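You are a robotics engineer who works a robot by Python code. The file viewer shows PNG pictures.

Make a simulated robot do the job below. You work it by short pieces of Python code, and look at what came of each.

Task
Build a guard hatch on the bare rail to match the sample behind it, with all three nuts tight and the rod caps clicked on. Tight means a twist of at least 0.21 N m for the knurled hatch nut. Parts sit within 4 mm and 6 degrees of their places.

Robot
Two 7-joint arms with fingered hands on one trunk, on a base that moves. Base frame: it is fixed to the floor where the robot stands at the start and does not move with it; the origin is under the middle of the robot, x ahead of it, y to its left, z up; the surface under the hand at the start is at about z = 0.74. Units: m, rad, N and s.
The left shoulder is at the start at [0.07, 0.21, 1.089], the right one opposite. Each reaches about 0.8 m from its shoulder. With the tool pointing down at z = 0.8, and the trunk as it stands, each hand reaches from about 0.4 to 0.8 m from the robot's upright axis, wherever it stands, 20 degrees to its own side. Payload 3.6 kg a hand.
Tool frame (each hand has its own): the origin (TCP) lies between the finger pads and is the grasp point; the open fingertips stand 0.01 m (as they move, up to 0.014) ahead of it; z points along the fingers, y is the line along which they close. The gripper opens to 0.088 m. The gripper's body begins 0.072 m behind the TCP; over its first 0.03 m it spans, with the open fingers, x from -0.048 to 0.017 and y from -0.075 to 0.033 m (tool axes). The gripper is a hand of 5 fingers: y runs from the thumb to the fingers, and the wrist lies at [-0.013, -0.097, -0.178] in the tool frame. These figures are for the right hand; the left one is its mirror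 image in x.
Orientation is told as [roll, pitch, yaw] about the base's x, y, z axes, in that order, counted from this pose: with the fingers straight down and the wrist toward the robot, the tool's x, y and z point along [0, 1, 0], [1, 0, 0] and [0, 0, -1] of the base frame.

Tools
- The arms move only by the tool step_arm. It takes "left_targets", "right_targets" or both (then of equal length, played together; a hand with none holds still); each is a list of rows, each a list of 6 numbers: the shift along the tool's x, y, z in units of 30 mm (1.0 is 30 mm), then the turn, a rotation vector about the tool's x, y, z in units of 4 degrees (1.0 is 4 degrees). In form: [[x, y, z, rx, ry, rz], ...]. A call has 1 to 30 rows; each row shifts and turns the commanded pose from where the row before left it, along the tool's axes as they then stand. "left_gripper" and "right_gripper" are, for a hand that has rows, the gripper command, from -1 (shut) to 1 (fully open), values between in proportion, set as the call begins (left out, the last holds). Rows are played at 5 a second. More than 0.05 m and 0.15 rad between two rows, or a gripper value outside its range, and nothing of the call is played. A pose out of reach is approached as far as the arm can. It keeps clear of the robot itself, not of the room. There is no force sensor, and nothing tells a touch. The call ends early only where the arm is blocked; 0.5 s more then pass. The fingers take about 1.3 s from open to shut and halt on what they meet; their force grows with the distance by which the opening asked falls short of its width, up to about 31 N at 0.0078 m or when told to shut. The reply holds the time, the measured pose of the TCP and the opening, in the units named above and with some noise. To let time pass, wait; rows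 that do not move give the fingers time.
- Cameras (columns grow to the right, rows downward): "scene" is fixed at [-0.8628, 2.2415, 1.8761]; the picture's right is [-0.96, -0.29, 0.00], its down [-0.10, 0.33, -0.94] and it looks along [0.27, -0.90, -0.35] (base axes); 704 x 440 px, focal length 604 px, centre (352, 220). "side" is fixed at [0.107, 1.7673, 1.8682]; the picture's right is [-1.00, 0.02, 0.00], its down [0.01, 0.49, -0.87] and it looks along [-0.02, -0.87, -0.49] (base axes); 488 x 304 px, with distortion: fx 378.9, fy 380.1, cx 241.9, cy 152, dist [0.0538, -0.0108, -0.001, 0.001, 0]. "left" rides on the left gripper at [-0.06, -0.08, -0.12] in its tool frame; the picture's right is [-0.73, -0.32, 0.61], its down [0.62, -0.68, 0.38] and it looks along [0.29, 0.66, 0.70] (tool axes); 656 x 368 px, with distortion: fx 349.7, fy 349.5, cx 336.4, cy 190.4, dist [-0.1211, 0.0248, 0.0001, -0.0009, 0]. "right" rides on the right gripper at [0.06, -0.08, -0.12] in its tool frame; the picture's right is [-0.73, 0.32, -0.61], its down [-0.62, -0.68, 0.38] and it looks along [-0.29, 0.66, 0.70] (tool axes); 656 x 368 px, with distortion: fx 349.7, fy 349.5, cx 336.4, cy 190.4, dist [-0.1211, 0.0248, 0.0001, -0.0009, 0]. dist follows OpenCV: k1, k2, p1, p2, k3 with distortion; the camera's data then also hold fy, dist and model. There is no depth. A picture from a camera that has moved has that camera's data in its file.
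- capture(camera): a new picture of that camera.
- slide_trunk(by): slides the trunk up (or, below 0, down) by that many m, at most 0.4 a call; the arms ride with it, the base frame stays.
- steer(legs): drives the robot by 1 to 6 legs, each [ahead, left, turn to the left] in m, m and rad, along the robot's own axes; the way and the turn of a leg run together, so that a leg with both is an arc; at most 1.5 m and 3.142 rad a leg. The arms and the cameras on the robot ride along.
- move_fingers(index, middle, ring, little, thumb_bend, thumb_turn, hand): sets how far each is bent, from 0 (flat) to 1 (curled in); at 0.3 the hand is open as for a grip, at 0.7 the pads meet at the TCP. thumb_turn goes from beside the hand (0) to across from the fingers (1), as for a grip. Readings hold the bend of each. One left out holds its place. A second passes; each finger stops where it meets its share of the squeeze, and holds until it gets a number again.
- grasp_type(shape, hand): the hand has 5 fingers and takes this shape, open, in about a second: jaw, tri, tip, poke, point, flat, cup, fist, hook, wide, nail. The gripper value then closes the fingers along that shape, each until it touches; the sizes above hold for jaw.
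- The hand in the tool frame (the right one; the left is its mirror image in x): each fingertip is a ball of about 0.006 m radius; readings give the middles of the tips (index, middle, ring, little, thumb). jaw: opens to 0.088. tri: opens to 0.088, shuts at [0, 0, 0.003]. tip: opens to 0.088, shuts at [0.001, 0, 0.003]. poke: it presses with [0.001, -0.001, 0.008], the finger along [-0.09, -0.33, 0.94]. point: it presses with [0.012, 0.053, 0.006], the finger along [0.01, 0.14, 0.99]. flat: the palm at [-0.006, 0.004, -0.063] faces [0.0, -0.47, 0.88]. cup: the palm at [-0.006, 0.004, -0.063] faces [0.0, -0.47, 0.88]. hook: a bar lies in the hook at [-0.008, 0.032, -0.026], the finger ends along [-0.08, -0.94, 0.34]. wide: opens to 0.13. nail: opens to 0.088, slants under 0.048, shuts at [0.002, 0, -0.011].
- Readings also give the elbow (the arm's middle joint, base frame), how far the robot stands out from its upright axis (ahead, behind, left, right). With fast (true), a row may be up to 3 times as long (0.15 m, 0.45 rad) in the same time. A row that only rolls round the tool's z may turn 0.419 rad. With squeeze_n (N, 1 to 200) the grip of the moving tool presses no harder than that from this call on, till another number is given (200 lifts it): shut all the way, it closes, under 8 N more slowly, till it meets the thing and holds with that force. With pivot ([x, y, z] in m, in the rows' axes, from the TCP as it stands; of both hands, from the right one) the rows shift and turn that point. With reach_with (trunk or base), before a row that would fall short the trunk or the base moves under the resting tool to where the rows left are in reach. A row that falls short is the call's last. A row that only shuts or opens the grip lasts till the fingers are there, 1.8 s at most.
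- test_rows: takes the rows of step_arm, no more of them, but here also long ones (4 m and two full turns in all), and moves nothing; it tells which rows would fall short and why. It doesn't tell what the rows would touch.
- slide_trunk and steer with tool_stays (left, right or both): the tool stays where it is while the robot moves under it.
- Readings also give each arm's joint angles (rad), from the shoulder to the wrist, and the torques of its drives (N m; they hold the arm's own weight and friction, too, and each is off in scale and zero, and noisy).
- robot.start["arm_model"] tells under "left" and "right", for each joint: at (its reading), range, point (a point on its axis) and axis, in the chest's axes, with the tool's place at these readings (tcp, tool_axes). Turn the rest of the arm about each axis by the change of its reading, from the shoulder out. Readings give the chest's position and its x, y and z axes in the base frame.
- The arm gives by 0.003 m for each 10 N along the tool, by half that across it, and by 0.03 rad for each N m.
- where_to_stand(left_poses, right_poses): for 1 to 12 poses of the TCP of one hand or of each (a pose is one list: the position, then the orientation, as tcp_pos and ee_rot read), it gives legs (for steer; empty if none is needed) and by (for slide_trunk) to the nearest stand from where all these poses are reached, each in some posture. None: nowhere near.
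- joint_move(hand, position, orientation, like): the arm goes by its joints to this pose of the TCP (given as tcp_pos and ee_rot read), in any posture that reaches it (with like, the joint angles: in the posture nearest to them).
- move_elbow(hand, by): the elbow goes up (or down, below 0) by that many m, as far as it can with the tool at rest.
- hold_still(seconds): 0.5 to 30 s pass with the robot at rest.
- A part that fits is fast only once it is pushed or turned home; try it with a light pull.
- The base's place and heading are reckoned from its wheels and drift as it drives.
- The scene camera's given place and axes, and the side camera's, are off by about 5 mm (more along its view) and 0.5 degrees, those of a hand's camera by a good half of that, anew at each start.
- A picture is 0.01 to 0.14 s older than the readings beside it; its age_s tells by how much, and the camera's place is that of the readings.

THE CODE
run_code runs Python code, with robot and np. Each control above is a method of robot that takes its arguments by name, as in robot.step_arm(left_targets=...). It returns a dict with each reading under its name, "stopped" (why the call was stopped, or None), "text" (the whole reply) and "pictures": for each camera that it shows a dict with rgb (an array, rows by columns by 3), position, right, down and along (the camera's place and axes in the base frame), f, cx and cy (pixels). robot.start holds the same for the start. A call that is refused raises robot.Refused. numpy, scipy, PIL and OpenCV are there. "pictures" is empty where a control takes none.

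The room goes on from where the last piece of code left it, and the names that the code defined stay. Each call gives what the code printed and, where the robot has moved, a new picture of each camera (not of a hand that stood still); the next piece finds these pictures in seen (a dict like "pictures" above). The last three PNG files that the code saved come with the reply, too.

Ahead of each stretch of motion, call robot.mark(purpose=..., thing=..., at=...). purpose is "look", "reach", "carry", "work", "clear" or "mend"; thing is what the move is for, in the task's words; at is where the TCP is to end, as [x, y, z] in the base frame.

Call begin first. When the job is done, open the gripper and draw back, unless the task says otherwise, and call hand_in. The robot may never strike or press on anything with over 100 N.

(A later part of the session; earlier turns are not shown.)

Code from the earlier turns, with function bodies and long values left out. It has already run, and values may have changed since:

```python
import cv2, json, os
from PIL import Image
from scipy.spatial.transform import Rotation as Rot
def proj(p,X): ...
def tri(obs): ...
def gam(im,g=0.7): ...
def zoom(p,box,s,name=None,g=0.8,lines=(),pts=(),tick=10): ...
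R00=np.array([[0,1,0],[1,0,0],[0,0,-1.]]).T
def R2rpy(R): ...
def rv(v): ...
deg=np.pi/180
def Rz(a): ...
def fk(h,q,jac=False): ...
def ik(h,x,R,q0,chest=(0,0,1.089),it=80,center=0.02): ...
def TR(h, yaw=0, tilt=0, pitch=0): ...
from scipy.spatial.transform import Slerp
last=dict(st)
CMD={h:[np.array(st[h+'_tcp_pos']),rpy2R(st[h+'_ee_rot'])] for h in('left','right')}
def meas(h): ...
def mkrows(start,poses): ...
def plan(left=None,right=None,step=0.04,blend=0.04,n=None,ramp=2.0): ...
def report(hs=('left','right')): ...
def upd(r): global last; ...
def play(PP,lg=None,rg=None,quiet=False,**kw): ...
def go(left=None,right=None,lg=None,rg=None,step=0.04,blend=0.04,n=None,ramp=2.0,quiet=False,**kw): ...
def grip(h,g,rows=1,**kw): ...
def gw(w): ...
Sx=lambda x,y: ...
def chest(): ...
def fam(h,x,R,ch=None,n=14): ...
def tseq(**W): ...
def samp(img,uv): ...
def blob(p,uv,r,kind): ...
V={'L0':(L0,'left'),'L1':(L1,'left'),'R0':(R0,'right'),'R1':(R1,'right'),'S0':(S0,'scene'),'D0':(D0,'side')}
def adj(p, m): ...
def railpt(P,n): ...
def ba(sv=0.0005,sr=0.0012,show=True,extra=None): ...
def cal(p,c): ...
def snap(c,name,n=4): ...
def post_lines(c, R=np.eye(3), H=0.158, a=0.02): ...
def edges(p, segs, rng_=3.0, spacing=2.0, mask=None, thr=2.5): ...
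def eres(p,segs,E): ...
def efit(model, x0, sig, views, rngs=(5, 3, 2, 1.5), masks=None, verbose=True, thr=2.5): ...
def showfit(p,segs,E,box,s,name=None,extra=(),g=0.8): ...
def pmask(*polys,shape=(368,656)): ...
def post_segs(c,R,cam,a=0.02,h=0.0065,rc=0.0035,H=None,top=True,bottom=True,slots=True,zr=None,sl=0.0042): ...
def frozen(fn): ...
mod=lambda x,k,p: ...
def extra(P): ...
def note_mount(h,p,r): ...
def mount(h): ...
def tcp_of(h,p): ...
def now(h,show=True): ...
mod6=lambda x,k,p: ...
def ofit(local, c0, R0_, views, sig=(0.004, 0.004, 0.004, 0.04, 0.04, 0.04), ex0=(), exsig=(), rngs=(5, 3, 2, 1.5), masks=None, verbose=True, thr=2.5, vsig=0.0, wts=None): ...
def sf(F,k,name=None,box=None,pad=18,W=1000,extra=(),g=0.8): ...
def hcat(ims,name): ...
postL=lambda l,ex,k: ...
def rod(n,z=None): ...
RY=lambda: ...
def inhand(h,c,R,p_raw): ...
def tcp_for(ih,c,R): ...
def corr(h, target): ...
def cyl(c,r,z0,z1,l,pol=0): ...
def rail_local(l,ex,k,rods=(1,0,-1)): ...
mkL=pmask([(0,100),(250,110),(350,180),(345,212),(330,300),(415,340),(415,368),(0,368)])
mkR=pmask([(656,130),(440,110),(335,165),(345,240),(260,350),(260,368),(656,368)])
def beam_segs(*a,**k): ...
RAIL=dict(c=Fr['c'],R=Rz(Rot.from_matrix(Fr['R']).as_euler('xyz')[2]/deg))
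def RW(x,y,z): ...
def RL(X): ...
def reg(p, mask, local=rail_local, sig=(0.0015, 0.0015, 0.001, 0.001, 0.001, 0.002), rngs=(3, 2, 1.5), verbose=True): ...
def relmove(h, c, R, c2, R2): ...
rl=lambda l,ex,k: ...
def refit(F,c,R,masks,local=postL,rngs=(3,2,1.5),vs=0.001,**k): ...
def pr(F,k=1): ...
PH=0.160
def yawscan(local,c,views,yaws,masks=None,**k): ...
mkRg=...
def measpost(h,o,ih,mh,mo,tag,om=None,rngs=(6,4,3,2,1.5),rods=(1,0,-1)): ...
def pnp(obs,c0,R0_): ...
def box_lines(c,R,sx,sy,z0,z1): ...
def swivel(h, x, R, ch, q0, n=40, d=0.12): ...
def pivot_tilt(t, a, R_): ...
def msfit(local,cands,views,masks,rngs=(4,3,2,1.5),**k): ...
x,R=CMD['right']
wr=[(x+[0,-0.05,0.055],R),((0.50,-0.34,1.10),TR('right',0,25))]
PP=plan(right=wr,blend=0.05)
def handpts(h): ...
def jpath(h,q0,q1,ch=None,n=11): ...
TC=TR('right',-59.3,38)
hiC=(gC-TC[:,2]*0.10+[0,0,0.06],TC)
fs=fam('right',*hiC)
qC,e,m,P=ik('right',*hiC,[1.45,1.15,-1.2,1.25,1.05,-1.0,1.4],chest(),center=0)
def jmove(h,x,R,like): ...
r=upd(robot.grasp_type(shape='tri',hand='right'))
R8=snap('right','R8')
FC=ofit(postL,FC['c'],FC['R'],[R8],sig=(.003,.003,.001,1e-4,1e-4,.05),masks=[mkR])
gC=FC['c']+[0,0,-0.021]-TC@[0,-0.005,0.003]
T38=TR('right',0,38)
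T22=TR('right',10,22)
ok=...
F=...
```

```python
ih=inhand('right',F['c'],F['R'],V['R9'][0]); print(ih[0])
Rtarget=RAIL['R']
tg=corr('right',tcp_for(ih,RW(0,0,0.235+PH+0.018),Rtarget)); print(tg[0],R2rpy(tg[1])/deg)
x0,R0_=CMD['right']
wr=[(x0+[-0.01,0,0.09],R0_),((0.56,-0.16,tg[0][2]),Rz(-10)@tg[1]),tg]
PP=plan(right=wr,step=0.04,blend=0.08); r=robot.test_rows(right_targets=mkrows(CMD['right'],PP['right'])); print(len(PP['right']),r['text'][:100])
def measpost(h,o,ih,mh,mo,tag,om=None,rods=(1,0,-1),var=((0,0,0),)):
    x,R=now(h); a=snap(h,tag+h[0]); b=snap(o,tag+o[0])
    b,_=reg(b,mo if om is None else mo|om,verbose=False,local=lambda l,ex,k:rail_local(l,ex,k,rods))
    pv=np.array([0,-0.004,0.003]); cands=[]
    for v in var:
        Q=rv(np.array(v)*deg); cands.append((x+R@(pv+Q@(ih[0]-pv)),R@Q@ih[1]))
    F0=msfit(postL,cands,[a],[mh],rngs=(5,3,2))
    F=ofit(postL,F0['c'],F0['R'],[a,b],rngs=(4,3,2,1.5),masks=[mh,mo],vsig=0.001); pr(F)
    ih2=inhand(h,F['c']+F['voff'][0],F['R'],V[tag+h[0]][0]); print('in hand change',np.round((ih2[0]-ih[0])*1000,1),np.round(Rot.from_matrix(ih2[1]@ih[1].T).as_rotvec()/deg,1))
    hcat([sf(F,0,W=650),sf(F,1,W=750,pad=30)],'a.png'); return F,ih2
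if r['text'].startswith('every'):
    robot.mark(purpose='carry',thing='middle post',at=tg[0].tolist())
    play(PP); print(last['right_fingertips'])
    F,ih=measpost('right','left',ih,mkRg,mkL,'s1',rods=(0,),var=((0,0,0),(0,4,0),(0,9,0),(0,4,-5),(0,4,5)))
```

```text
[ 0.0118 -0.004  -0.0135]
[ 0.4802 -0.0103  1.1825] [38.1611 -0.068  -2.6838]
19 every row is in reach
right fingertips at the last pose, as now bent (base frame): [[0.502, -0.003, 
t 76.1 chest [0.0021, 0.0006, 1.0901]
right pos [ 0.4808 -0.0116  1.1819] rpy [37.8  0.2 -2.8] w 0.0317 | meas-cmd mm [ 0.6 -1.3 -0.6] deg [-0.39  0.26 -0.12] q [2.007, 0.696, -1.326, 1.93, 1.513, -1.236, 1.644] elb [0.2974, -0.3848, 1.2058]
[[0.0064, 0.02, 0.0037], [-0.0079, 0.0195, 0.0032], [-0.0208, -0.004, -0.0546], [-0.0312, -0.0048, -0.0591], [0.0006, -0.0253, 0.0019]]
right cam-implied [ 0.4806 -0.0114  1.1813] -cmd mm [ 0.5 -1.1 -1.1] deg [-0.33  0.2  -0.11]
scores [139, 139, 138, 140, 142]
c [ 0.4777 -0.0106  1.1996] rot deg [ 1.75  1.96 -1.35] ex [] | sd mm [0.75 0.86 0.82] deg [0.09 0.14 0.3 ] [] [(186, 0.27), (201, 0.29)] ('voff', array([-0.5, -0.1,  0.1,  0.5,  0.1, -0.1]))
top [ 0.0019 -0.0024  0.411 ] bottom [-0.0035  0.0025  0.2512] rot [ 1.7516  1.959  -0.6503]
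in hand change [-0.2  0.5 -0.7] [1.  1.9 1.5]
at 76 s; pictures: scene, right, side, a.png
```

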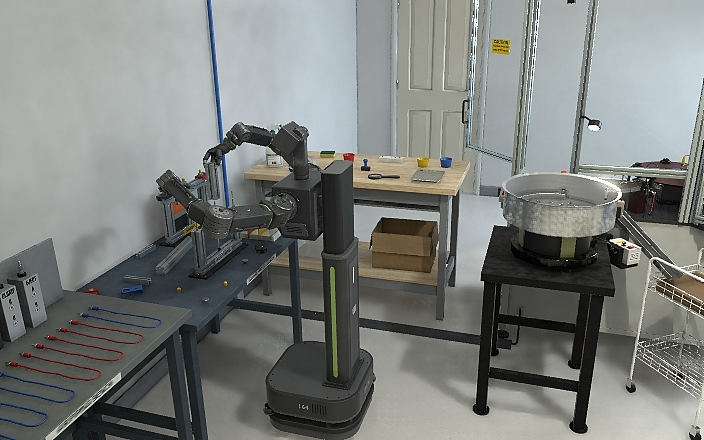

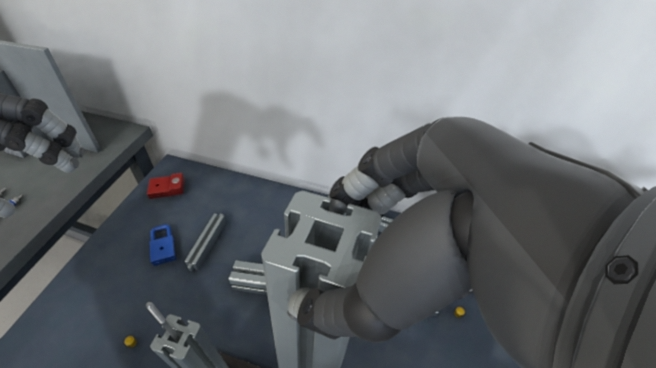

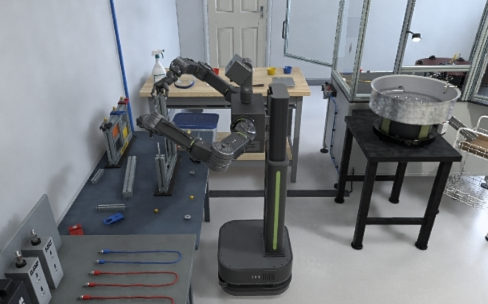

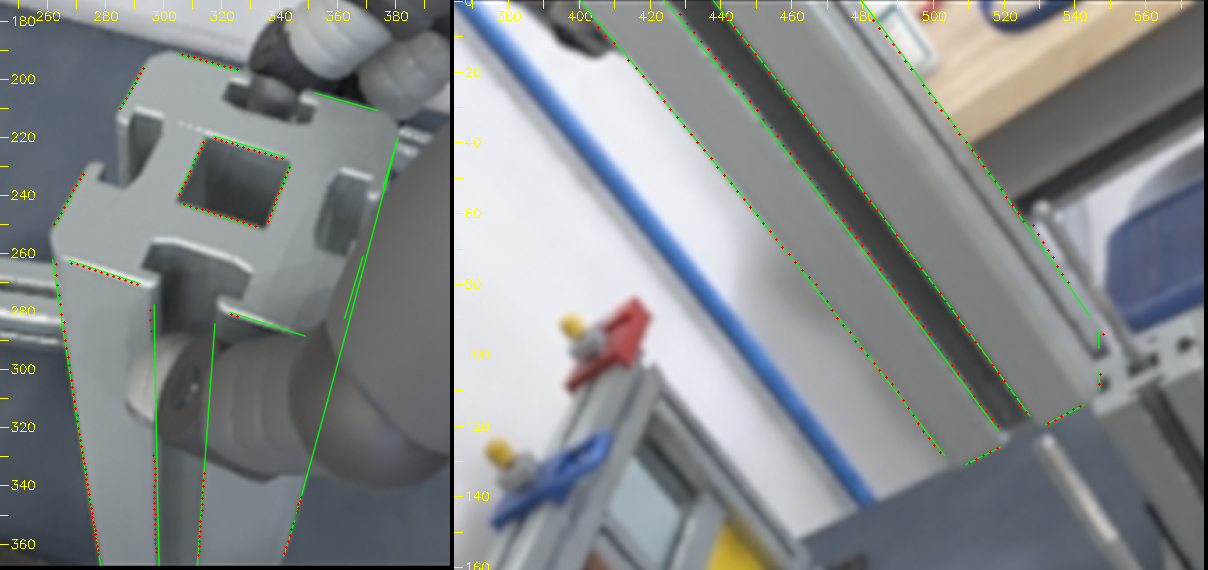

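```python
c=F['c']+F['voff'][1]
t1=relmove('right',c,F['R'],RW(0,0,0.239+PH),RAIL['R']); t2=(t1[0]+[0,0,-0.034],t1[1])
robot.mark(purpose='carry',thing='middle post',at=(t1[0]+[0,0,-0.239]).tolist())
h1=((CMD['right'][0]+t1[0])/2,Slerp([0,1],Rot.from_matrix([CMD['right'][1],t1[1]]))(0.7).as_matrix())
play({'right':[h1,t1]+[(t1[0]+(t2[0]-t1[0])*u,t1[1]) for u in(0.1,0.35,0.7,1)]})
F,ih=measpost('right','left',ih,mkRg,mkL,'s2',rods=(0,))
```

```text
t 77.9 chest [0.002, 0.0006, 1.0904]
right pos [ 0.4791 -0.0081  1.1372] rpy [36.3 -2.4 -2. ] w 0.0316 | meas-cmd mm [0.3 0.3 0.7] deg [-0.2  -0.33 -0.04] q [1.951, 0.726, -1.384, 2.051, 1.381, -1.176, 1.707] elb [0.2985, -0.3903, 1.1863]
right cam-implied [ 0.48   -0.0064  1.1366] -cmd mm [1.1 1.9 0. ] deg [-0.19 -0.22  0.02]
scores [150]
c [ 0.4756 -0.0059  1.1544] rot deg [ 0.5  -0.24 -0.76] ex [] | sd mm [0.73 0.8  0.76] deg [0.09 0.11 0.26] [] [(185, 0.24), (266, 0.29)] ('voff', array([ 0.2,  0.6,  0.3, -0.2, -0.6, -0.4]))
top [-0.001   0.0015  0.3656] bottom [-0.0003  0.0029  0.2056] rot [ 0.4997 -0.2386 -0.0607]
in hand change [ 0.  -0.1  0. ] [0.  0.3 0.3]
at 78 s; pictures: scene, right, side, a.png
```

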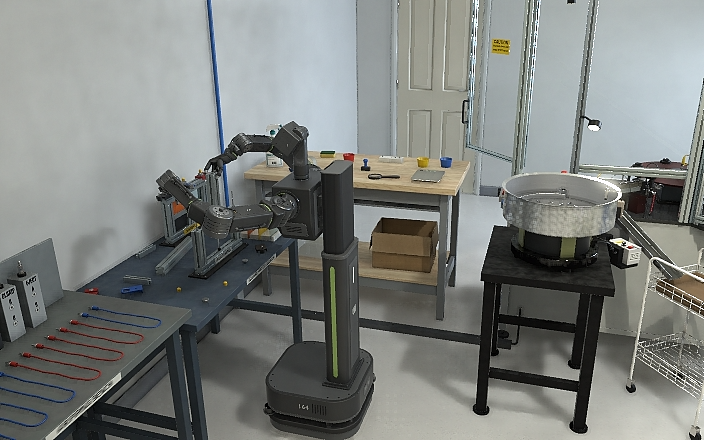

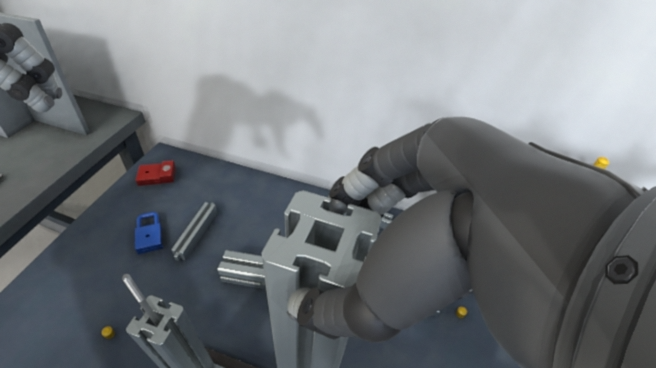

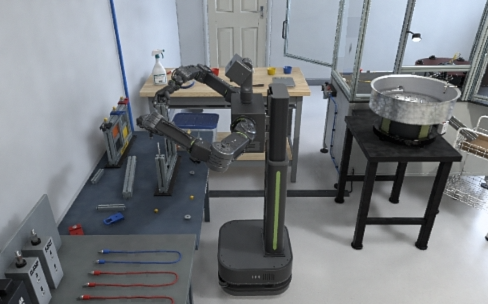

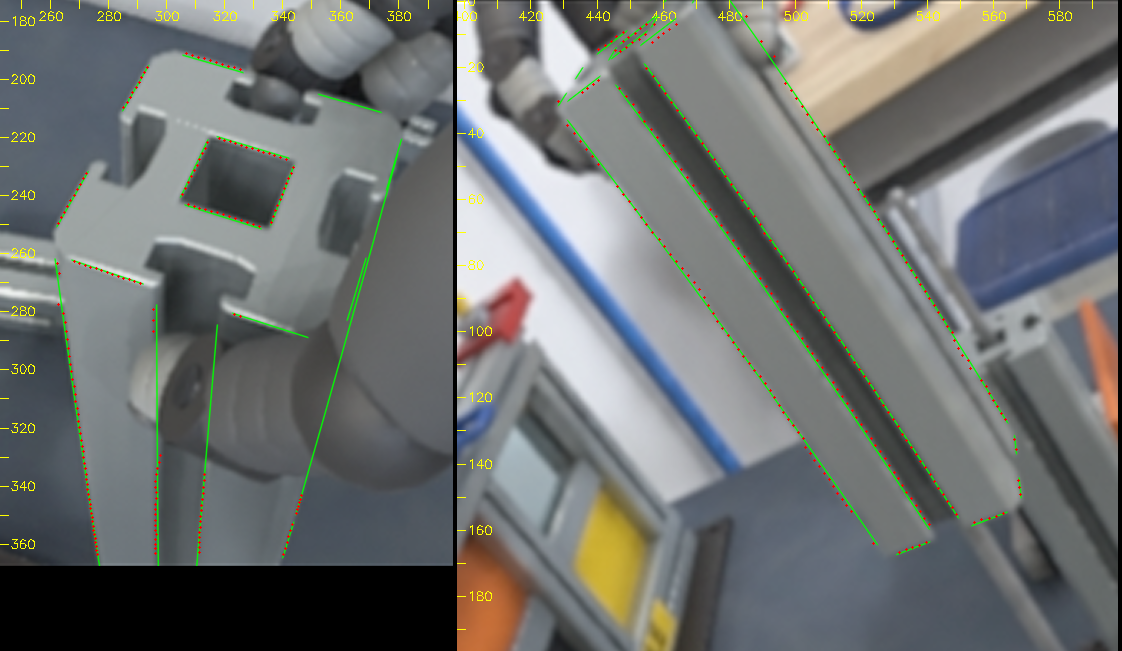

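```python
c=F['c']+F['voff'][1]
t1=relmove('right',c,F['R'],RW(0.0005,0,RL(c)[2]-0.03),RAIL['R']); t2=relmove('right',c,F['R'],RW(0.001,0,0.019+PH),RAIL['R'])
go(right=[t1,t2],step=0.03)
mrodR=pmask([(330,60),(370,60),(338,245),(310,240)])
F,ih=measpost('right','left',ih,mkRg|mrodR,mkL,'s3',rods=(),om=pmask([(530,170),(580,150),(640,260),(600,290)]))
```

```text
t 80.2 chest [0.002, 0.0005, 1.0905]
right pos [ 0.4801 -0.0109  0.9513] rpy [35.9 -1.7 -1.9] w 0.0321 | meas-cmd mm [-0.6 -0.8  1.3] deg [-0.02  0.12 -0.05] q [1.599, 0.789, -1.62, 2.234, 0.808, -0.991, 1.936] elb [0.3055, -0.4099, 1.096]
right cam-implied [ 0.4816 -0.0095  0.9507] -cmd mm [0.8 0.6 0.7] deg [ 0.09  0.09 -0.08]
scores [121]
c [ 0.476  -0.0085  0.9689] rot deg [ 0.56 -1.09 -0.44] ex [] | sd mm [0.74 0.84 0.86] deg [0.13 0.13 0.39] [] [(155, 0.29), (246, 0.38)] ('voff', array([ 0.6,  0.1,  0.3, -0.6, -0.1, -0.3]))
top [-0.0009 -0.0006  0.1801] bottom [0.0021 0.0009 0.0201] rot [ 0.5585 -1.0857  0.2557]
in hand change [-0.  -0.9 -0.4] [-0.9  0.3 -1.1]
at 80 s; pictures: scene, right, side, a.png
```

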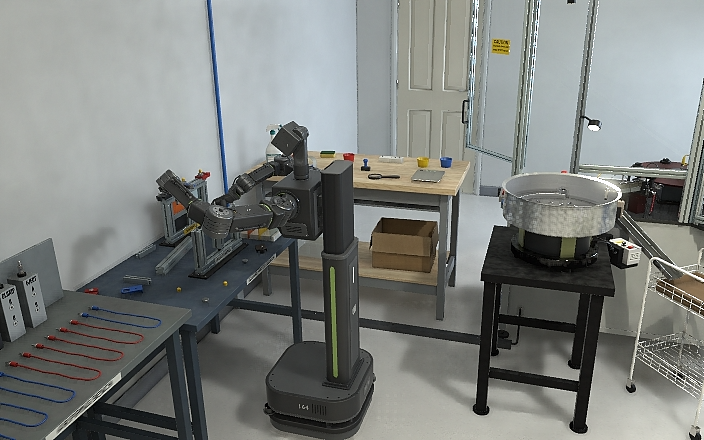

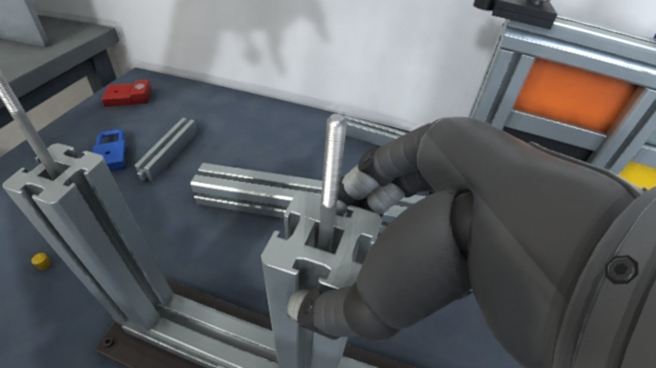

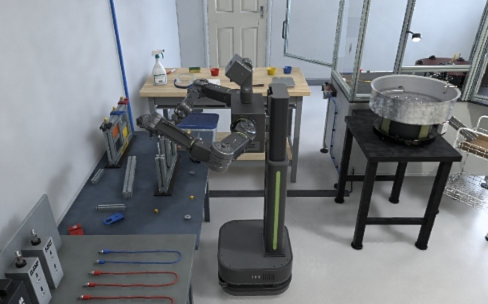

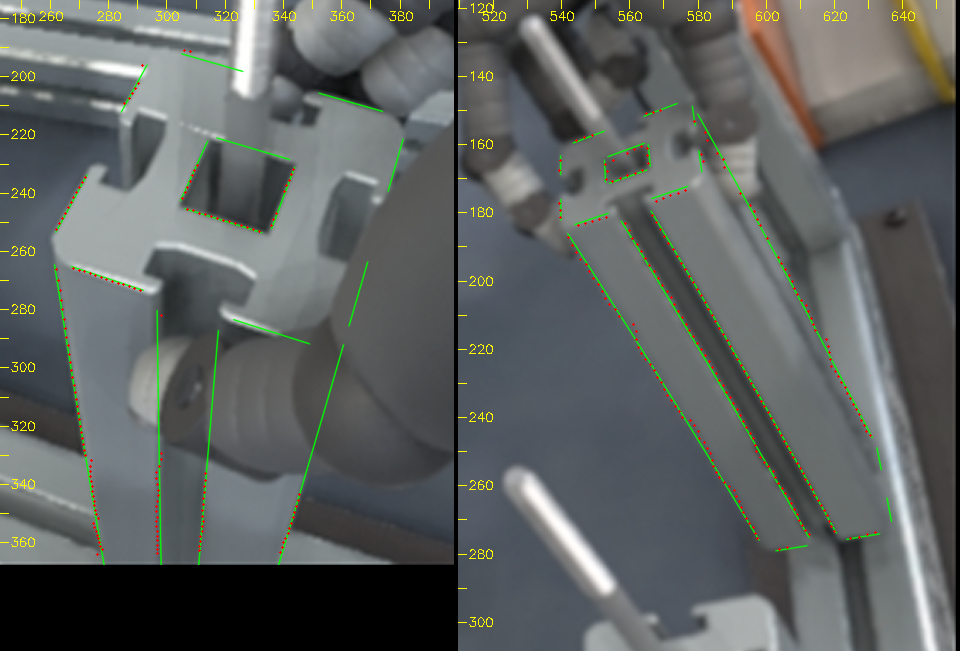

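```python
c=F['c']+F['voff'][1]
t1=relmove('right',c,F['R'],RW(0,0,0.016+PH),RAIL['R']); t2=(t1[0]+[0,0,-0.018],t1[1])
play({'right':[t1]+[(t1[0]+(t2[0]-t1[0])*u,t1[1]) for u in(0.15,0.4,0.65,0.85,1)]}); print(last['right_joint torques'])
F,ih=measpost('right','left',ih,mkRg|mrodR,mkL,'s4',rods=(),om=pmask([(530,170),(580,150),(640,260),(600,290)]))
```

```text
t 82.0 chest [0.0013, 0.0009, 1.0905]
right pos [ 0.4815 -0.0099  0.9299] rpy [35.2 -0.9 -1.9] w 0.032 | meas-cmd mm [ 0.2 -0.3  2.1] deg [-0.13 -0.09  0.25] q [1.555, 0.775, -1.637, 2.211, 0.771, -0.981, 1.932] elb [0.3085, -0.4031, 1.0875]
[6.19, 0.08, 4.73, -0.17, -0.13, -0.03, -0.08]
right cam-implied [ 0.4823 -0.0097  0.9313] -cmd mm [ 0.9 -0.1  3.5] deg [-0.07 -0.16  0.36]
scores [120]
c [ 0.4773 -0.0076  0.9499] rot deg [-0.1   0.05 -1.24] ex [] | sd mm [0.75 0.86 0.88] deg [0.12 0.14 0.35] [] [(159, 0.3), (249, 0.38)] ('voff', array([ 0.4, -0.3,  0.7, -0.4,  0.4, -0.7]))
top [0.0005 0.0007 0.1607] bottom [0.0004 0.0005 0.0007] rot [-0.0963  0.046  -0.5455]
in hand change [ 0.8  0.2 -0.4] [-0.3  0.   1. ]
at 82 s; pictures: scene, right, side, a.png
```

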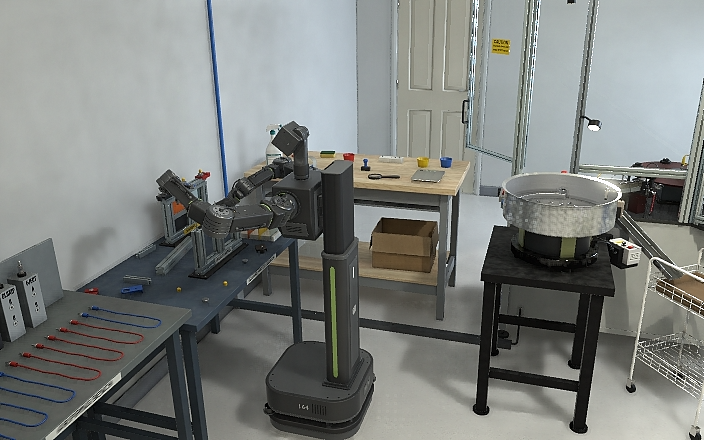

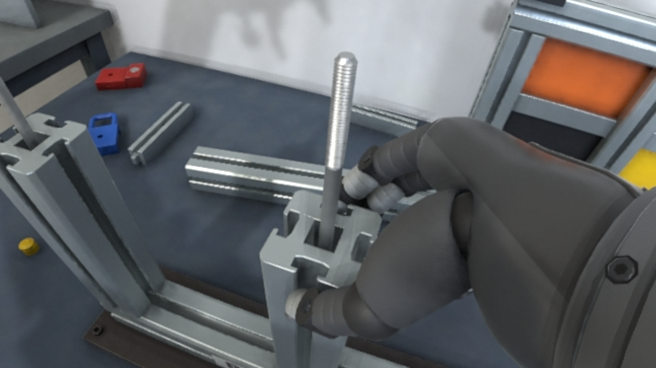

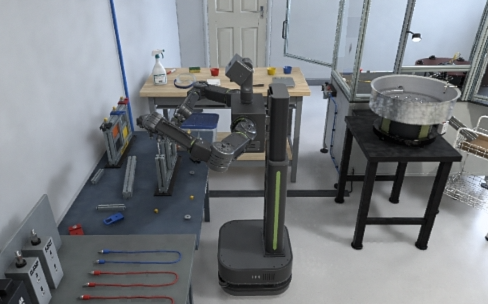

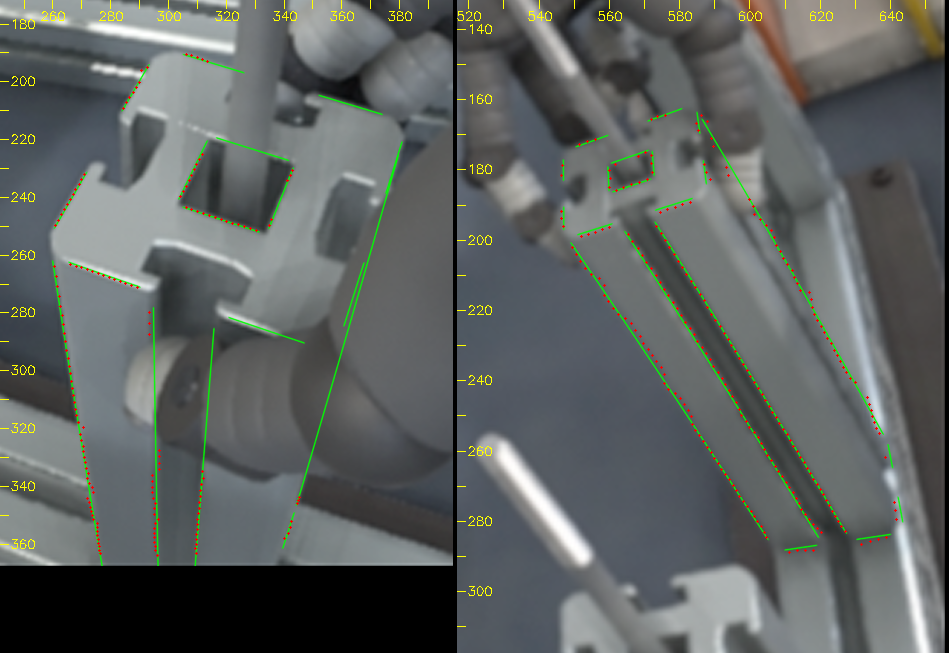

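```python
def box_segs(l,sx,sy,z0,z1,inner=False,edges_=None,sh=0.002):
    # box +-sx, +-sy, z0..z1; outline edges as seen from l (inner: also the edges between two seen faces)
    lo=np.array([-sx,-sy,z0]);hi=np.array([sx,sy,z1]); vis={(a,s):(l[a]>hi[a] if s else l[a]<lo[a]) for a in range(3) for s in(0,1)}; sg=[]
    for a in range(3):
        b,c=[k for k in range(3) if k!=a]
        if edges_ is not None and a not in edges_: continue
        if hi[a]-lo[a]<3*sh: continue
        for s in(0,1):
            for t in(0,1):
                n=int(vis[b,s])+int(vis[c,t])
                if n==1 or(inner and n==2):
                    A=np.zeros(3);A[b]=(lo,hi)[s][b];A[c]=(lo,hi)[t][c];B=A.copy();A[a]=lo[a]+sh;B[a]=hi[a]-sh; sg.append((A,B,0))
    return sg
def panel_rack(l,ex,k):
    t,w=ex[:2]
    sg=box_segs(l,t,w,-0.05,0)
    return [s for s in sg if max(s[0][2],s[1][2])>-0.01]
L7c=cal(*V['L7']); L7c,_=reg(L7c,mkL|pmask([(520,250),(656,250),(656,368),(540,368)]),verbose=False); R0c=cal(*V['R0']); S0c=cal(*V['S0']); L5c=cal(*V['L5'])
print(tri([(R0c,(139.5,309)),(L7c,(597,128))]),tri([(R0c,(219.5,361)),(L7c,(588,91))]))
hcat([zoom(L7c,(550,60,656,190),7),zoom(L5c,(560,230,656,368),6)],'a.png')
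R6c=cal(*V['R6']); R5c=cal(*V['R5'])
def plane_view(p,o,ex,ey,xr,yr,res,grid=0.01,name=None,g=0.8):
    xs=np.arange(xr[0],xr[1],res); ys=np.arange(yr[1],yr[0],-res); X,Y=np.meshgrid(xs,ys)
    uv=proj(p,np.array(o)+np.outer(X.ravel(),ex)+np.outer(Y.ravel(),ey)).reshape(*X.shape,2).astype(np.float32)
    im=cv2.remap(gam(p['rgb'],g),uv[...,0],uv[...,1],cv2.INTER_CUBIC)
    for i,x in enumerate(np.arange(np.ceil(xr[0]/grid)*grid,xr[1],grid)):
        c=int(round((x-xr[0])/res)); cv2.line(im,(c,0),(c,8),(0,255,0),1)
        if round(x/grid)%2==0: cv2.putText(im,'%.0f'%(x*1000),(c-10,20),0,0.4,(0,255,0),1)
    for y in np.arange(np.ceil(yr[0]/grid)*grid,yr[1],grid):
        r=int(round((yr[1]-y)/res)); cv2.line(im,(0,r),(8,r),(0,255,0),1); cv2.putText(im,'%.0f'%(y*1000),(10,r+4),0,0.4,(0,255,0),1)
    if name: Image.fromarray(im).save(name)
    return im
R8c=cal(*V['R8']); R7c=cal(*V['R7'])
o=[(R0c,(240.66,19.5)),(cal(*V['R1']),(410.3,335.5)),(R7c,blob(R7c,(241,18),10,'yellow'))]; s1=tri(o); print(s1)
o=[(R0c,(322.25,96.68)),(R7c,blob(R7c,(357,67),11,'yellow')),(L5c,blob(L5c,(536,57),9,'yellow'))]; s2=tri(o); print(s2)
o=[(R8c,blob(R8c,(79,152),22,'yellow')),(L5c,blob(L5c,(606,42),9,'yellow'))]; s3=tri(o); print(s3)
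d=s1[0]-s3[0]; ysam=np.arctan2(-d[0],d[1])/deg; print(ysam)
SAM=dict(c=np.r_[s2[0][:2],RAIL['c'][2]],R=Rz(ysam))
plane_view(R5c,SAM['c']+SAM['R']@[-0.01,0,0],-SAM['R'][:,1],[0,0,1],(-0.2,0.2),(-0.05,0.2),0.0003,name='b.png')
```

```text
(array([ 0.4638, -0.2718,  0.8236]), [array([-0.6,  0.8]), array([-0.8,  0.2])]) (array([ 0.4612, -0.4037,  0.8239]), [array([-0.2,  0.3]), array([-0.3,  0.1])])
(array([ 0.806 , -0.1226,  1.0225]), [array([ 0.1, -0.2]), array([ 0.7, -0.9]), array([0. , 1.4])])
(array([ 0.8044, -0.2826,  1.0221]), [array([ 0.1, -0.5]), array([-0.3,  1.1]), array([ 0.2, -0.5])])
(array([ 0.8015, -0.4421,  1.0218]), [array([0.1, 0.3]), array([ 0. , -0.1])])
-0.806712518626819
at 82 s; pictures: a.png, b.png
```

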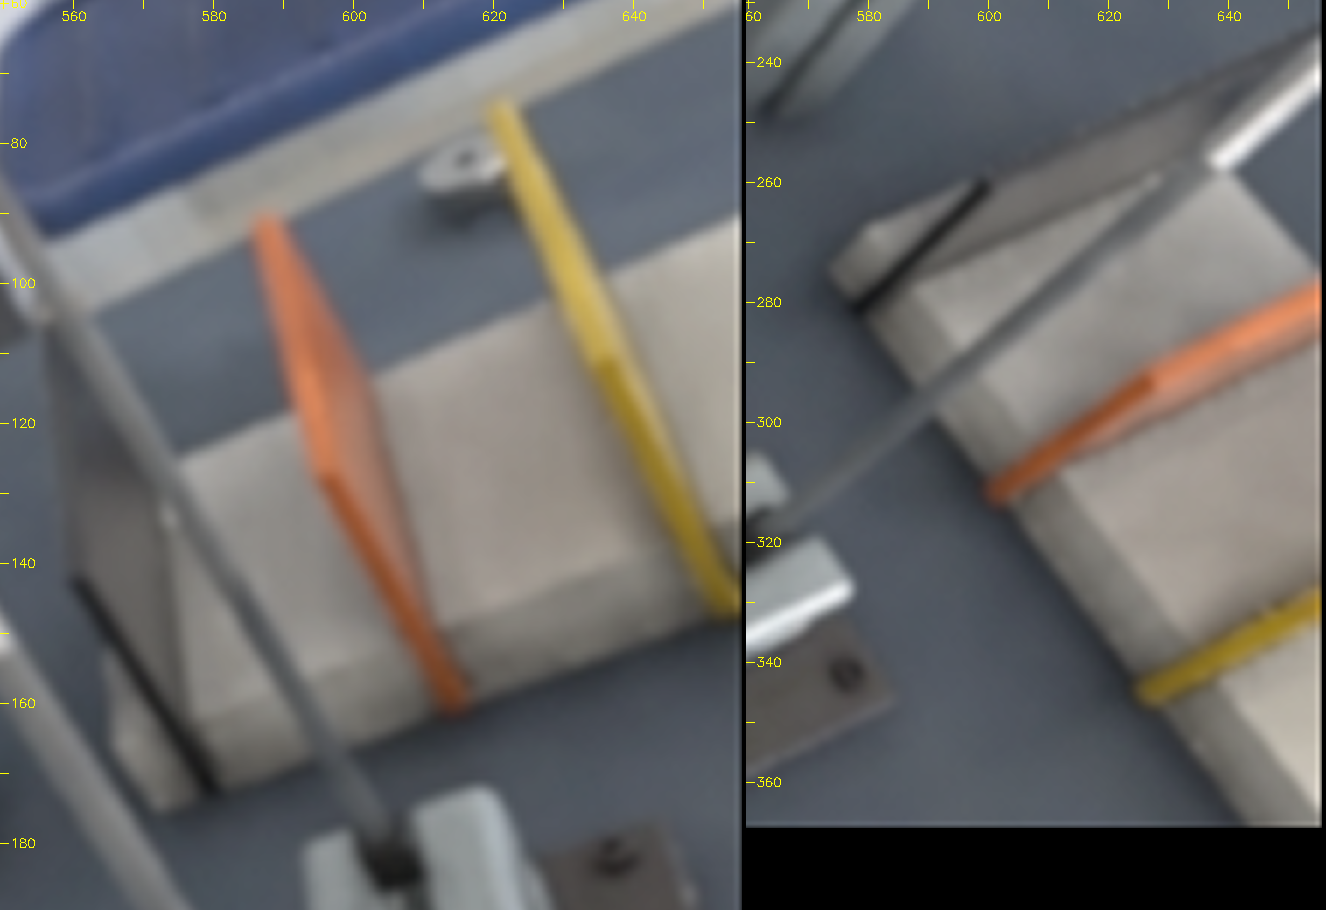

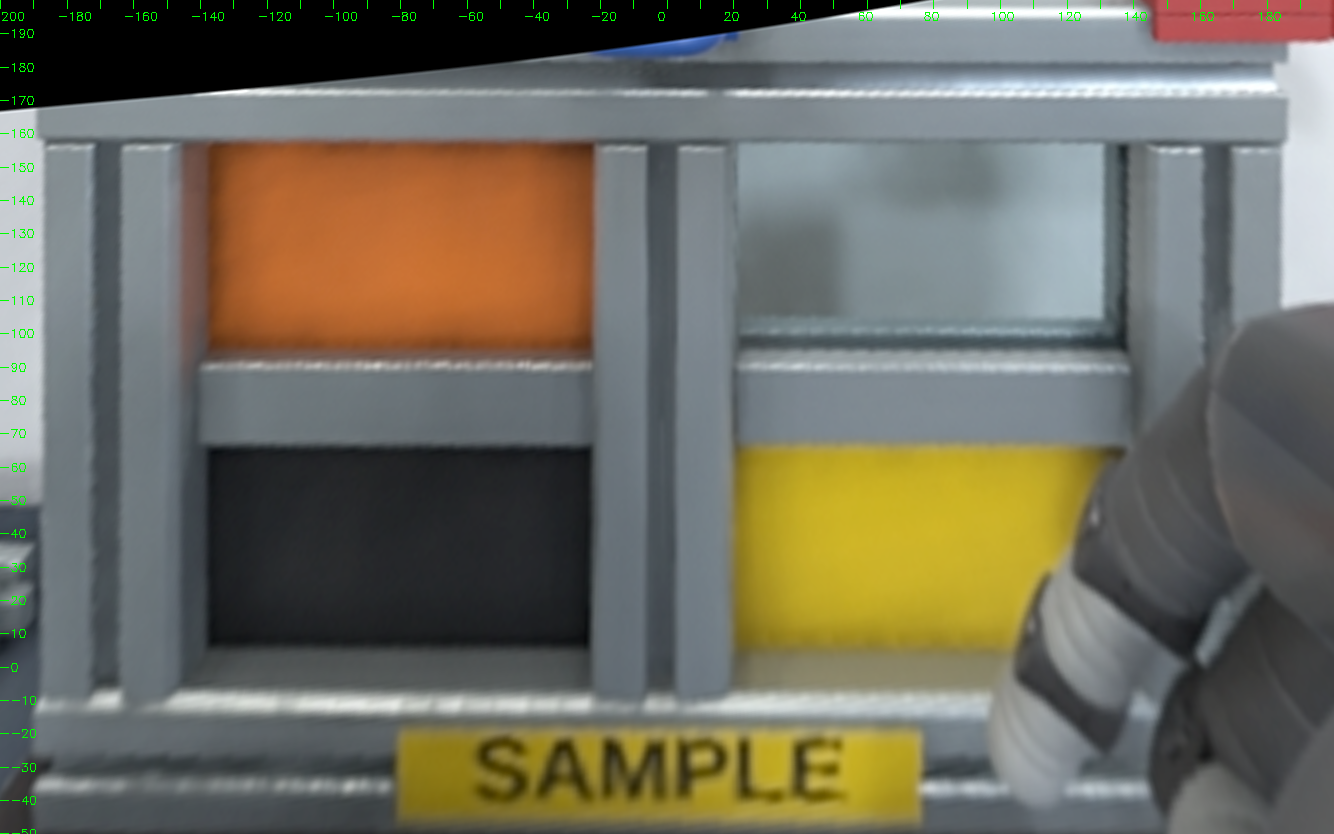

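```python
pan=lambda l,ex,k:box_segs(l,ex[0],ex[1],-0.052,0,edges_=(1,2))[:]
def pan_top(l,ex,k): return [s for s in box_segs(l,ex[0],ex[1],-0.05,0) if max(s[0][2],s[1][2])>-0.01]
Fo=ofit(pan_top,[0.4625,-0.3378,0.8238],Rz(-1),[R0c,L7c,L5c],sig=(.003,.003,.003,.02,.02,.03),ex0=(0.0025,0.066),exsig=(.001,.002),vsig=0.0007,rngs=(3,2,1.5))
Fk=ofit(pan_top,[0.5245,-0.339,0.8238],Rz(-1),[R0c,L7c,L5c],sig=(.003,.003,.001,.02,.02,.03),ex0=Fo['ex'],exsig=(.0001,.0005),vsig=0.0007,rngs=(3,2,1.5),thr=1.5)
Fy=ofit(pan_top,[0.4005,-0.337,0.8238],Rz(-1),[R0c,L7c,L5c],sig=(.003,.003,.001,.02,.02,.03),ex0=Fo['ex'],exsig=(.0001,.0005),vsig=0.0007,rngs=(3,2,1.5))
hcat([sf(Fo,0,W=450),sf(Fo,1,W=450),sf(Fk,0,W=450),sf(Fk,1,W=450)],'a.png')
def chain(h,poses,q0,ch,v=False):
    q=np.array(q0,float); out=[]; prev=None
    for x,R in poses:
        x=np.array(x,float)
        if prev is not None:
            sl=Slerp([0,1],Rot.from_matrix([prev[1],R])); n=int(max(np.linalg.norm(x-prev[0])/0.08,np.linalg.norm(Rot.from_matrix(prev[1].T@R).as_rotvec())/0.3))
            for u in np.linspace(0,1,n+2)[1:-1]: q=ik(h,prev[0]+(x-prev[0])*u,sl(u).as_matrix(),q,ch,it=25)[0]
        q,e,m,P=ik(h,x,R,q,ch,it=60); prev=(x,R)
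        out.append('%.2f(j%d)'%(m.min(),m.argmin()+1) if e<0.002 else 'X%.3f(j%d)'%(e,m.argmin()+1))
        if v: print(np.round(x,3),np.round(q,2),np.round(P[3],2),out[-1])
    return ' '.join(out),q
T0=TR('right')
seq=[(CMD['right'][0],CMD['right'][1]),((0.5,-0.2,1.1),TR('right',0,20)),((0.525,-0.339,0.81),T0),((0.5,-0.3,1.1),T0),((0.477,0.072,1.11),T0),((0.477,0.072,1.02),T0),((0.477,0.072,0.845),T0),((0.477,0.072,1.06),T0),((0.40,-0.337,0.81),T0),((0.475,-0.088,1.02),T0),((0.475,-0.088,0.845),T0),((0.338,-0.336,0.81),T0)]
for cz in(1.2,1.27,1.33,1.39): print(cz,chain('right',seq,last['right_joint angles'],np.array([0.002,0,cz]))[0])
for cz in(1.2,1.27,1.33,1.39): print(cz,chain('left',[CMD['left']],last['left_joint angles'],np.array([0.002,0,cz]))[0])
```

```text
c [ 0.4624 -0.3376  0.8245] rot deg [-0.03  0.04 -0.7 ] ex [0.0029 0.0663] | sd mm [0.63 1.38 2.45] deg [1.04 0.84 0.35] [0.51 1.11] [(54, 0.12), (39, 0.23), (23, 0.09)] ('voff', array([-0.6,  0. , -0.1,  0.1, -0.1,  0.1,  0.5,  0. ,  0. ]))
c [ 0.5225 -0.3389  0.8237] rot deg [ 0.17  0.13 -0.49] ex [0.0028 0.0662] | sd mm [0.63 1.74 0.97] deg [1.06 0.96 0.44] [0.1  0.49] [(26, 0.35), (36, 0.22), (31, 0.27)] ('voff', array([-0.3,  0. , -0.1,  0. , -0. ,  0. ,  0.2, -0. ,  0.1]))
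c [ 0.4021 -0.337   0.8238] rot deg [-0.06  0.16 -0.63] ex [0.0029 0.0663] | sd mm [0.55 1.87 1.  ] deg [1.13 0.75 0.31] [0.1 0.5] [(13, 0.18), (41, 0.13), (6, 0.07)] ('voff', array([-0.3,  0. , -0. ,  0.3, -0. ,  0. ,  0.1, -0. , -0. ]))
1.2 0.42(j4) 0.36(j6) 0.76(j6) 0.15(j6) 0.29(j6) 0.30(j6) 0.21(j6) 0.30(j6) 0.40(j4) 0.25(j6) 0.23(j6) 0.25(j4)
1.27 0.55(j4) 0.38(j4) 0.87(j6) 0.25(j6) 0.30(j6) 0.27(j6) 0.20(j6) 0.28(j6) 0.60(j4) 0.21(j6) 0.26(j6) 0.45(j4)
1.33 0.71(j4) 0.40(j4) 0.99(j6) 0.34(j6) 0.28(j6) 0.23(j6) 0.25(j6) 0.24(j6) 0.81(j4) 0.15(j6) 0.34(j6) 0.67(j4)
1.39 0.84(j6) 0.47(j4) 0.93(j4) 0.44(j6) 0.24(j6) 0.20(j6) 0.38(j2) 0.19(j6) 0.94(j6) 0.13(j6) 0.46(j6) 0.89(j6)
1.2 0.48(j5)
1.27 0.41(j5)
1.33 0.34(j5)
1.39 0.34(j5)
at 82 s; pictures: a.png
```

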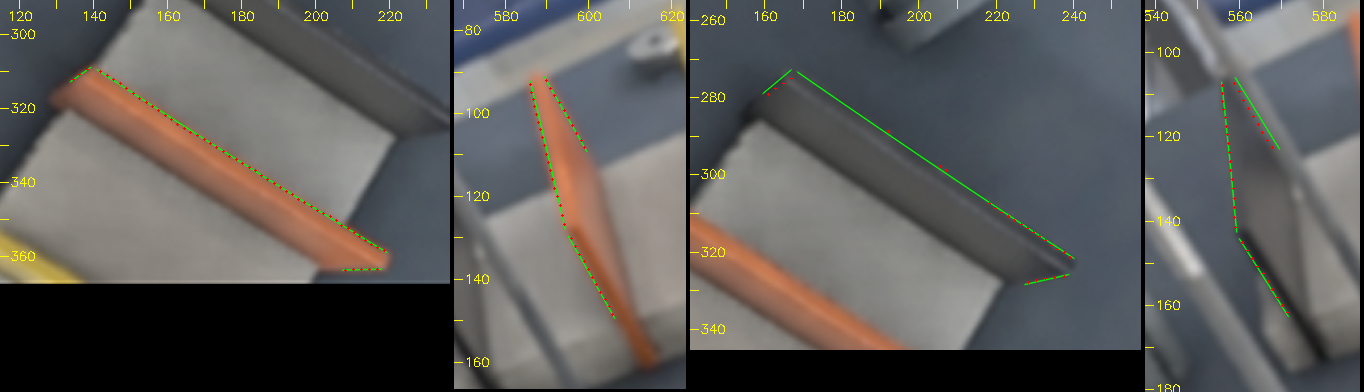

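```python
x,R=CMD['right']
robot.mark(purpose='clear',thing='middle post',at=(x+[0,-0.035,0.21]).tolist())
play({'right':[(x+[0,0,0.003],R)]*3+[(x+[0,-0.008,0.012],R),(x+[0,-0.022,0.028],R),(x+[0,-0.032,0.04],R)]},rg=gw(0.068),quiet=True)
def trunk(by,stays=None):
    z0=last['chest position'][2]; b={h:meas(h)[0] for h in CMD}
    r=upd(robot.slide_trunk(by=by,**({'tool_stays':stays} if stays else {})))
    for h in CMD:
        if stays not in(h,'both'): CMD[h][0]=CMD[h][0]+[0,0,by]
    print('t',last['time_s'],'chest',last['chest position']); report(); return r
trunk(0.18,'left')
TP=Rz(-0.7)@R00
gK=np.array([0.5225,-0.3385,0.824-0.016])-TP@[0,-0.001,0.003]
wr=[((0.50,-0.26,1.10),TR('right',0,10)),(gK+[0,0,0.085],TP)]
PP=plan(right=wr,blend=0.08); r=robot.test_rows(right_targets=mkrows(CMD['right'],PP['right'])); print(len(PP['right']),r['text'][:100])
if r['text'].startswith('every'):
    robot.mark(purpose='reach',thing='black panel',at=gK.tolist())
    play(PP,rg=gw(0.034)); now('right'); now('left'); print(last['right_fingertips'])
    R10=snap('right','R10')
    zoom(R10,(0,100,420,368),3,'a.png',lines=sum([box_lines(F_['c'],F_['R'],0.0025,0.066,-0.055,0) for F_ in(Fk,Fo,Fy)],[]))
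```

```text
t 86.8 chest [0.0026, 0.0006, 1.2708]
left pos [0.4997 0.2313 1.1302] rpy [ -0.2 -29.7 -60. ] w 0.0714 | meas-cmd mm [-0.3  1.3  0.2] deg [ 0.15  0.26 -0.13] q [1.716, 1.374, -1.838, 1.901, 2.566, -0.576, -1.15] elb [0.1563, 0.5056, 1.2758]
right pos [ 0.4836 -0.0421  1.1476] rpy [35.2 -0.8 -1.9] w 0.0671 | meas-cmd mm [ 2.3 -0.5 -0.2] deg [-0.19 -0.03  0.25] q [1.656, 0.892, -1.613, 2.239, 0.948, -0.956, 1.817] elb [0.2818, -0.4321, 1.284]
14 every row is in reach
right fingertips at the last pose, as now bent (base frame): [[0.566, -0.333, 
t 90.3 chest [0.0027, 0.0016, 1.2673]
right pos [ 0.5258 -0.3359  0.8919] rpy [ 0.2  0.1 -0.7] w 0.0347 | meas-cmd mm [ 2.3  2.6 -4.1] deg [0.17 0.11 0.01] q [1.347, 1.15, -1.93, 1.738, 0.665, -0.621, 1.168] elb [0.2143, -0.478, 1.2234]
right cam-implied [ 0.5257 -0.3364  0.892 ] -cmd mm [ 2.2  2.1 -4. ] deg [0.09 0.19 0.09]
left cam-implied [0.4998 0.2311 1.132 ] -cmd mm [-0.2  1.1  2. ] deg [0.26 0.3  0.02]
[[0.0068, 0.0229, 0.0025], [-0.0073, 0.0225, 0.0036], [-0.0208, -0.006, -0.0461], [-0.0308, -0.0072, -0.0516], [0.0002, -0.0241, 0.0015]]
at 90 s; pictures: scene, right, side, a.png
```

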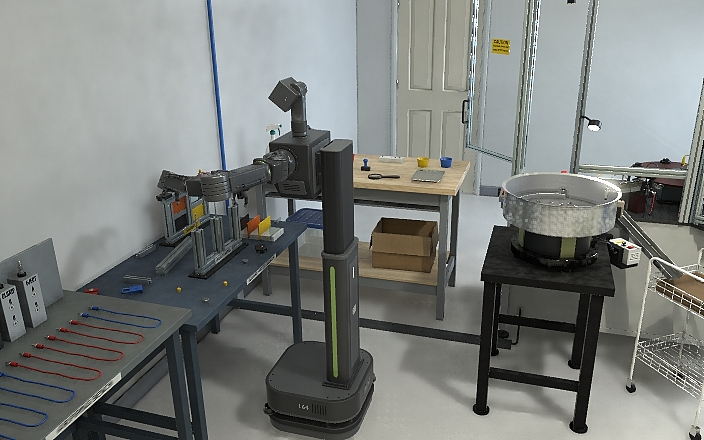

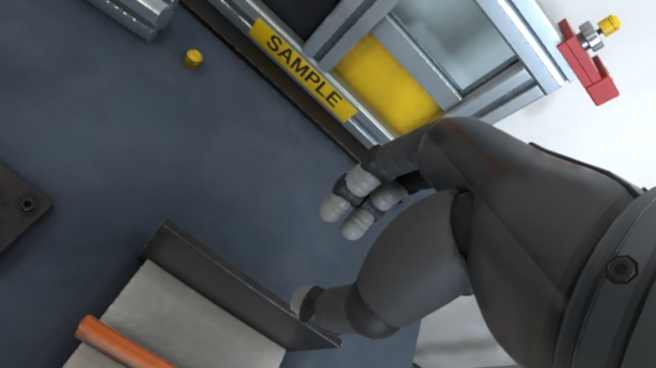

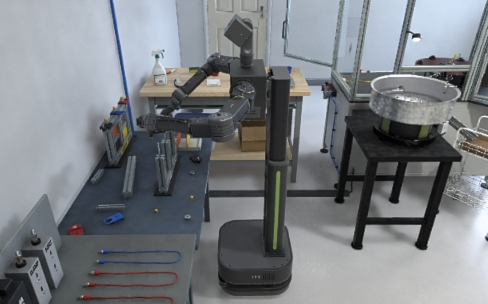

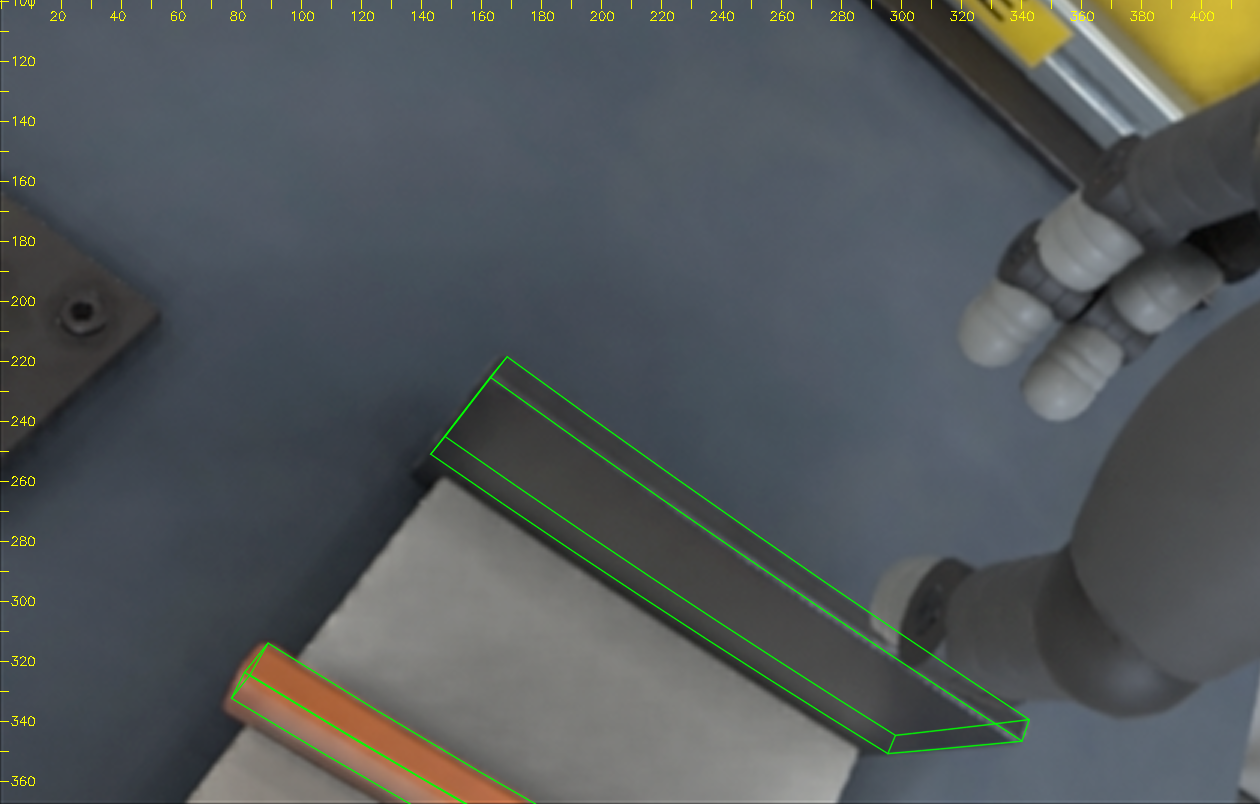

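```python
gK=np.array([0.5222,-0.3380,0.824-0.016])-TP@[0,-0.001,0.003]
tg=corr('right',(gK,TP))
go(right=[tg],step=0.03,rg=gw(0.022),quiet=True); now('right')
grip('right',-1,squeeze_n=15); print(last['right_fingertips'],last['right_bend'])
R11=snap('right','R11')
zoom(R11,(100,60,520,368),3,'a.png',lines=box_lines(Fk['c'],Fk['R'],0.0025,0.066,-0.08,0),g=0.6)
```

```text
right cam-implied [ 0.523  -0.343   0.8147] -cmd mm [ 2.  -2.9 -0.3] deg [-0.12 -0.02  0.16]
t 94.3 chest [0.003, -0.0007, 1.2704]
right pos [ 0.5241 -0.341   0.8141] rpy [-0.1 -0.2 -0.6] w 0.0019 | meas-cmd mm [ 3.1 -0.9 -0.9] deg [ 0.03 -0.04  0.22] q [1.121, 1.033, -1.878, 1.532, 0.431, -0.494, 1.349] elb [0.2295, -0.4587, 1.1872]
[[0.0065, 0.0061, 0.0029], [-0.008, 0.006, 0.0034], [-0.02, -0.0055, -0.0509], [-0.0302, -0.0068, -0.0557], [-0.0007, -0.0066, 0.0023]] [0.7, 0.7, 0.99, 1.0, 0.69, 1.0]
at 94 s; pictures: scene, right, side, a.png
```

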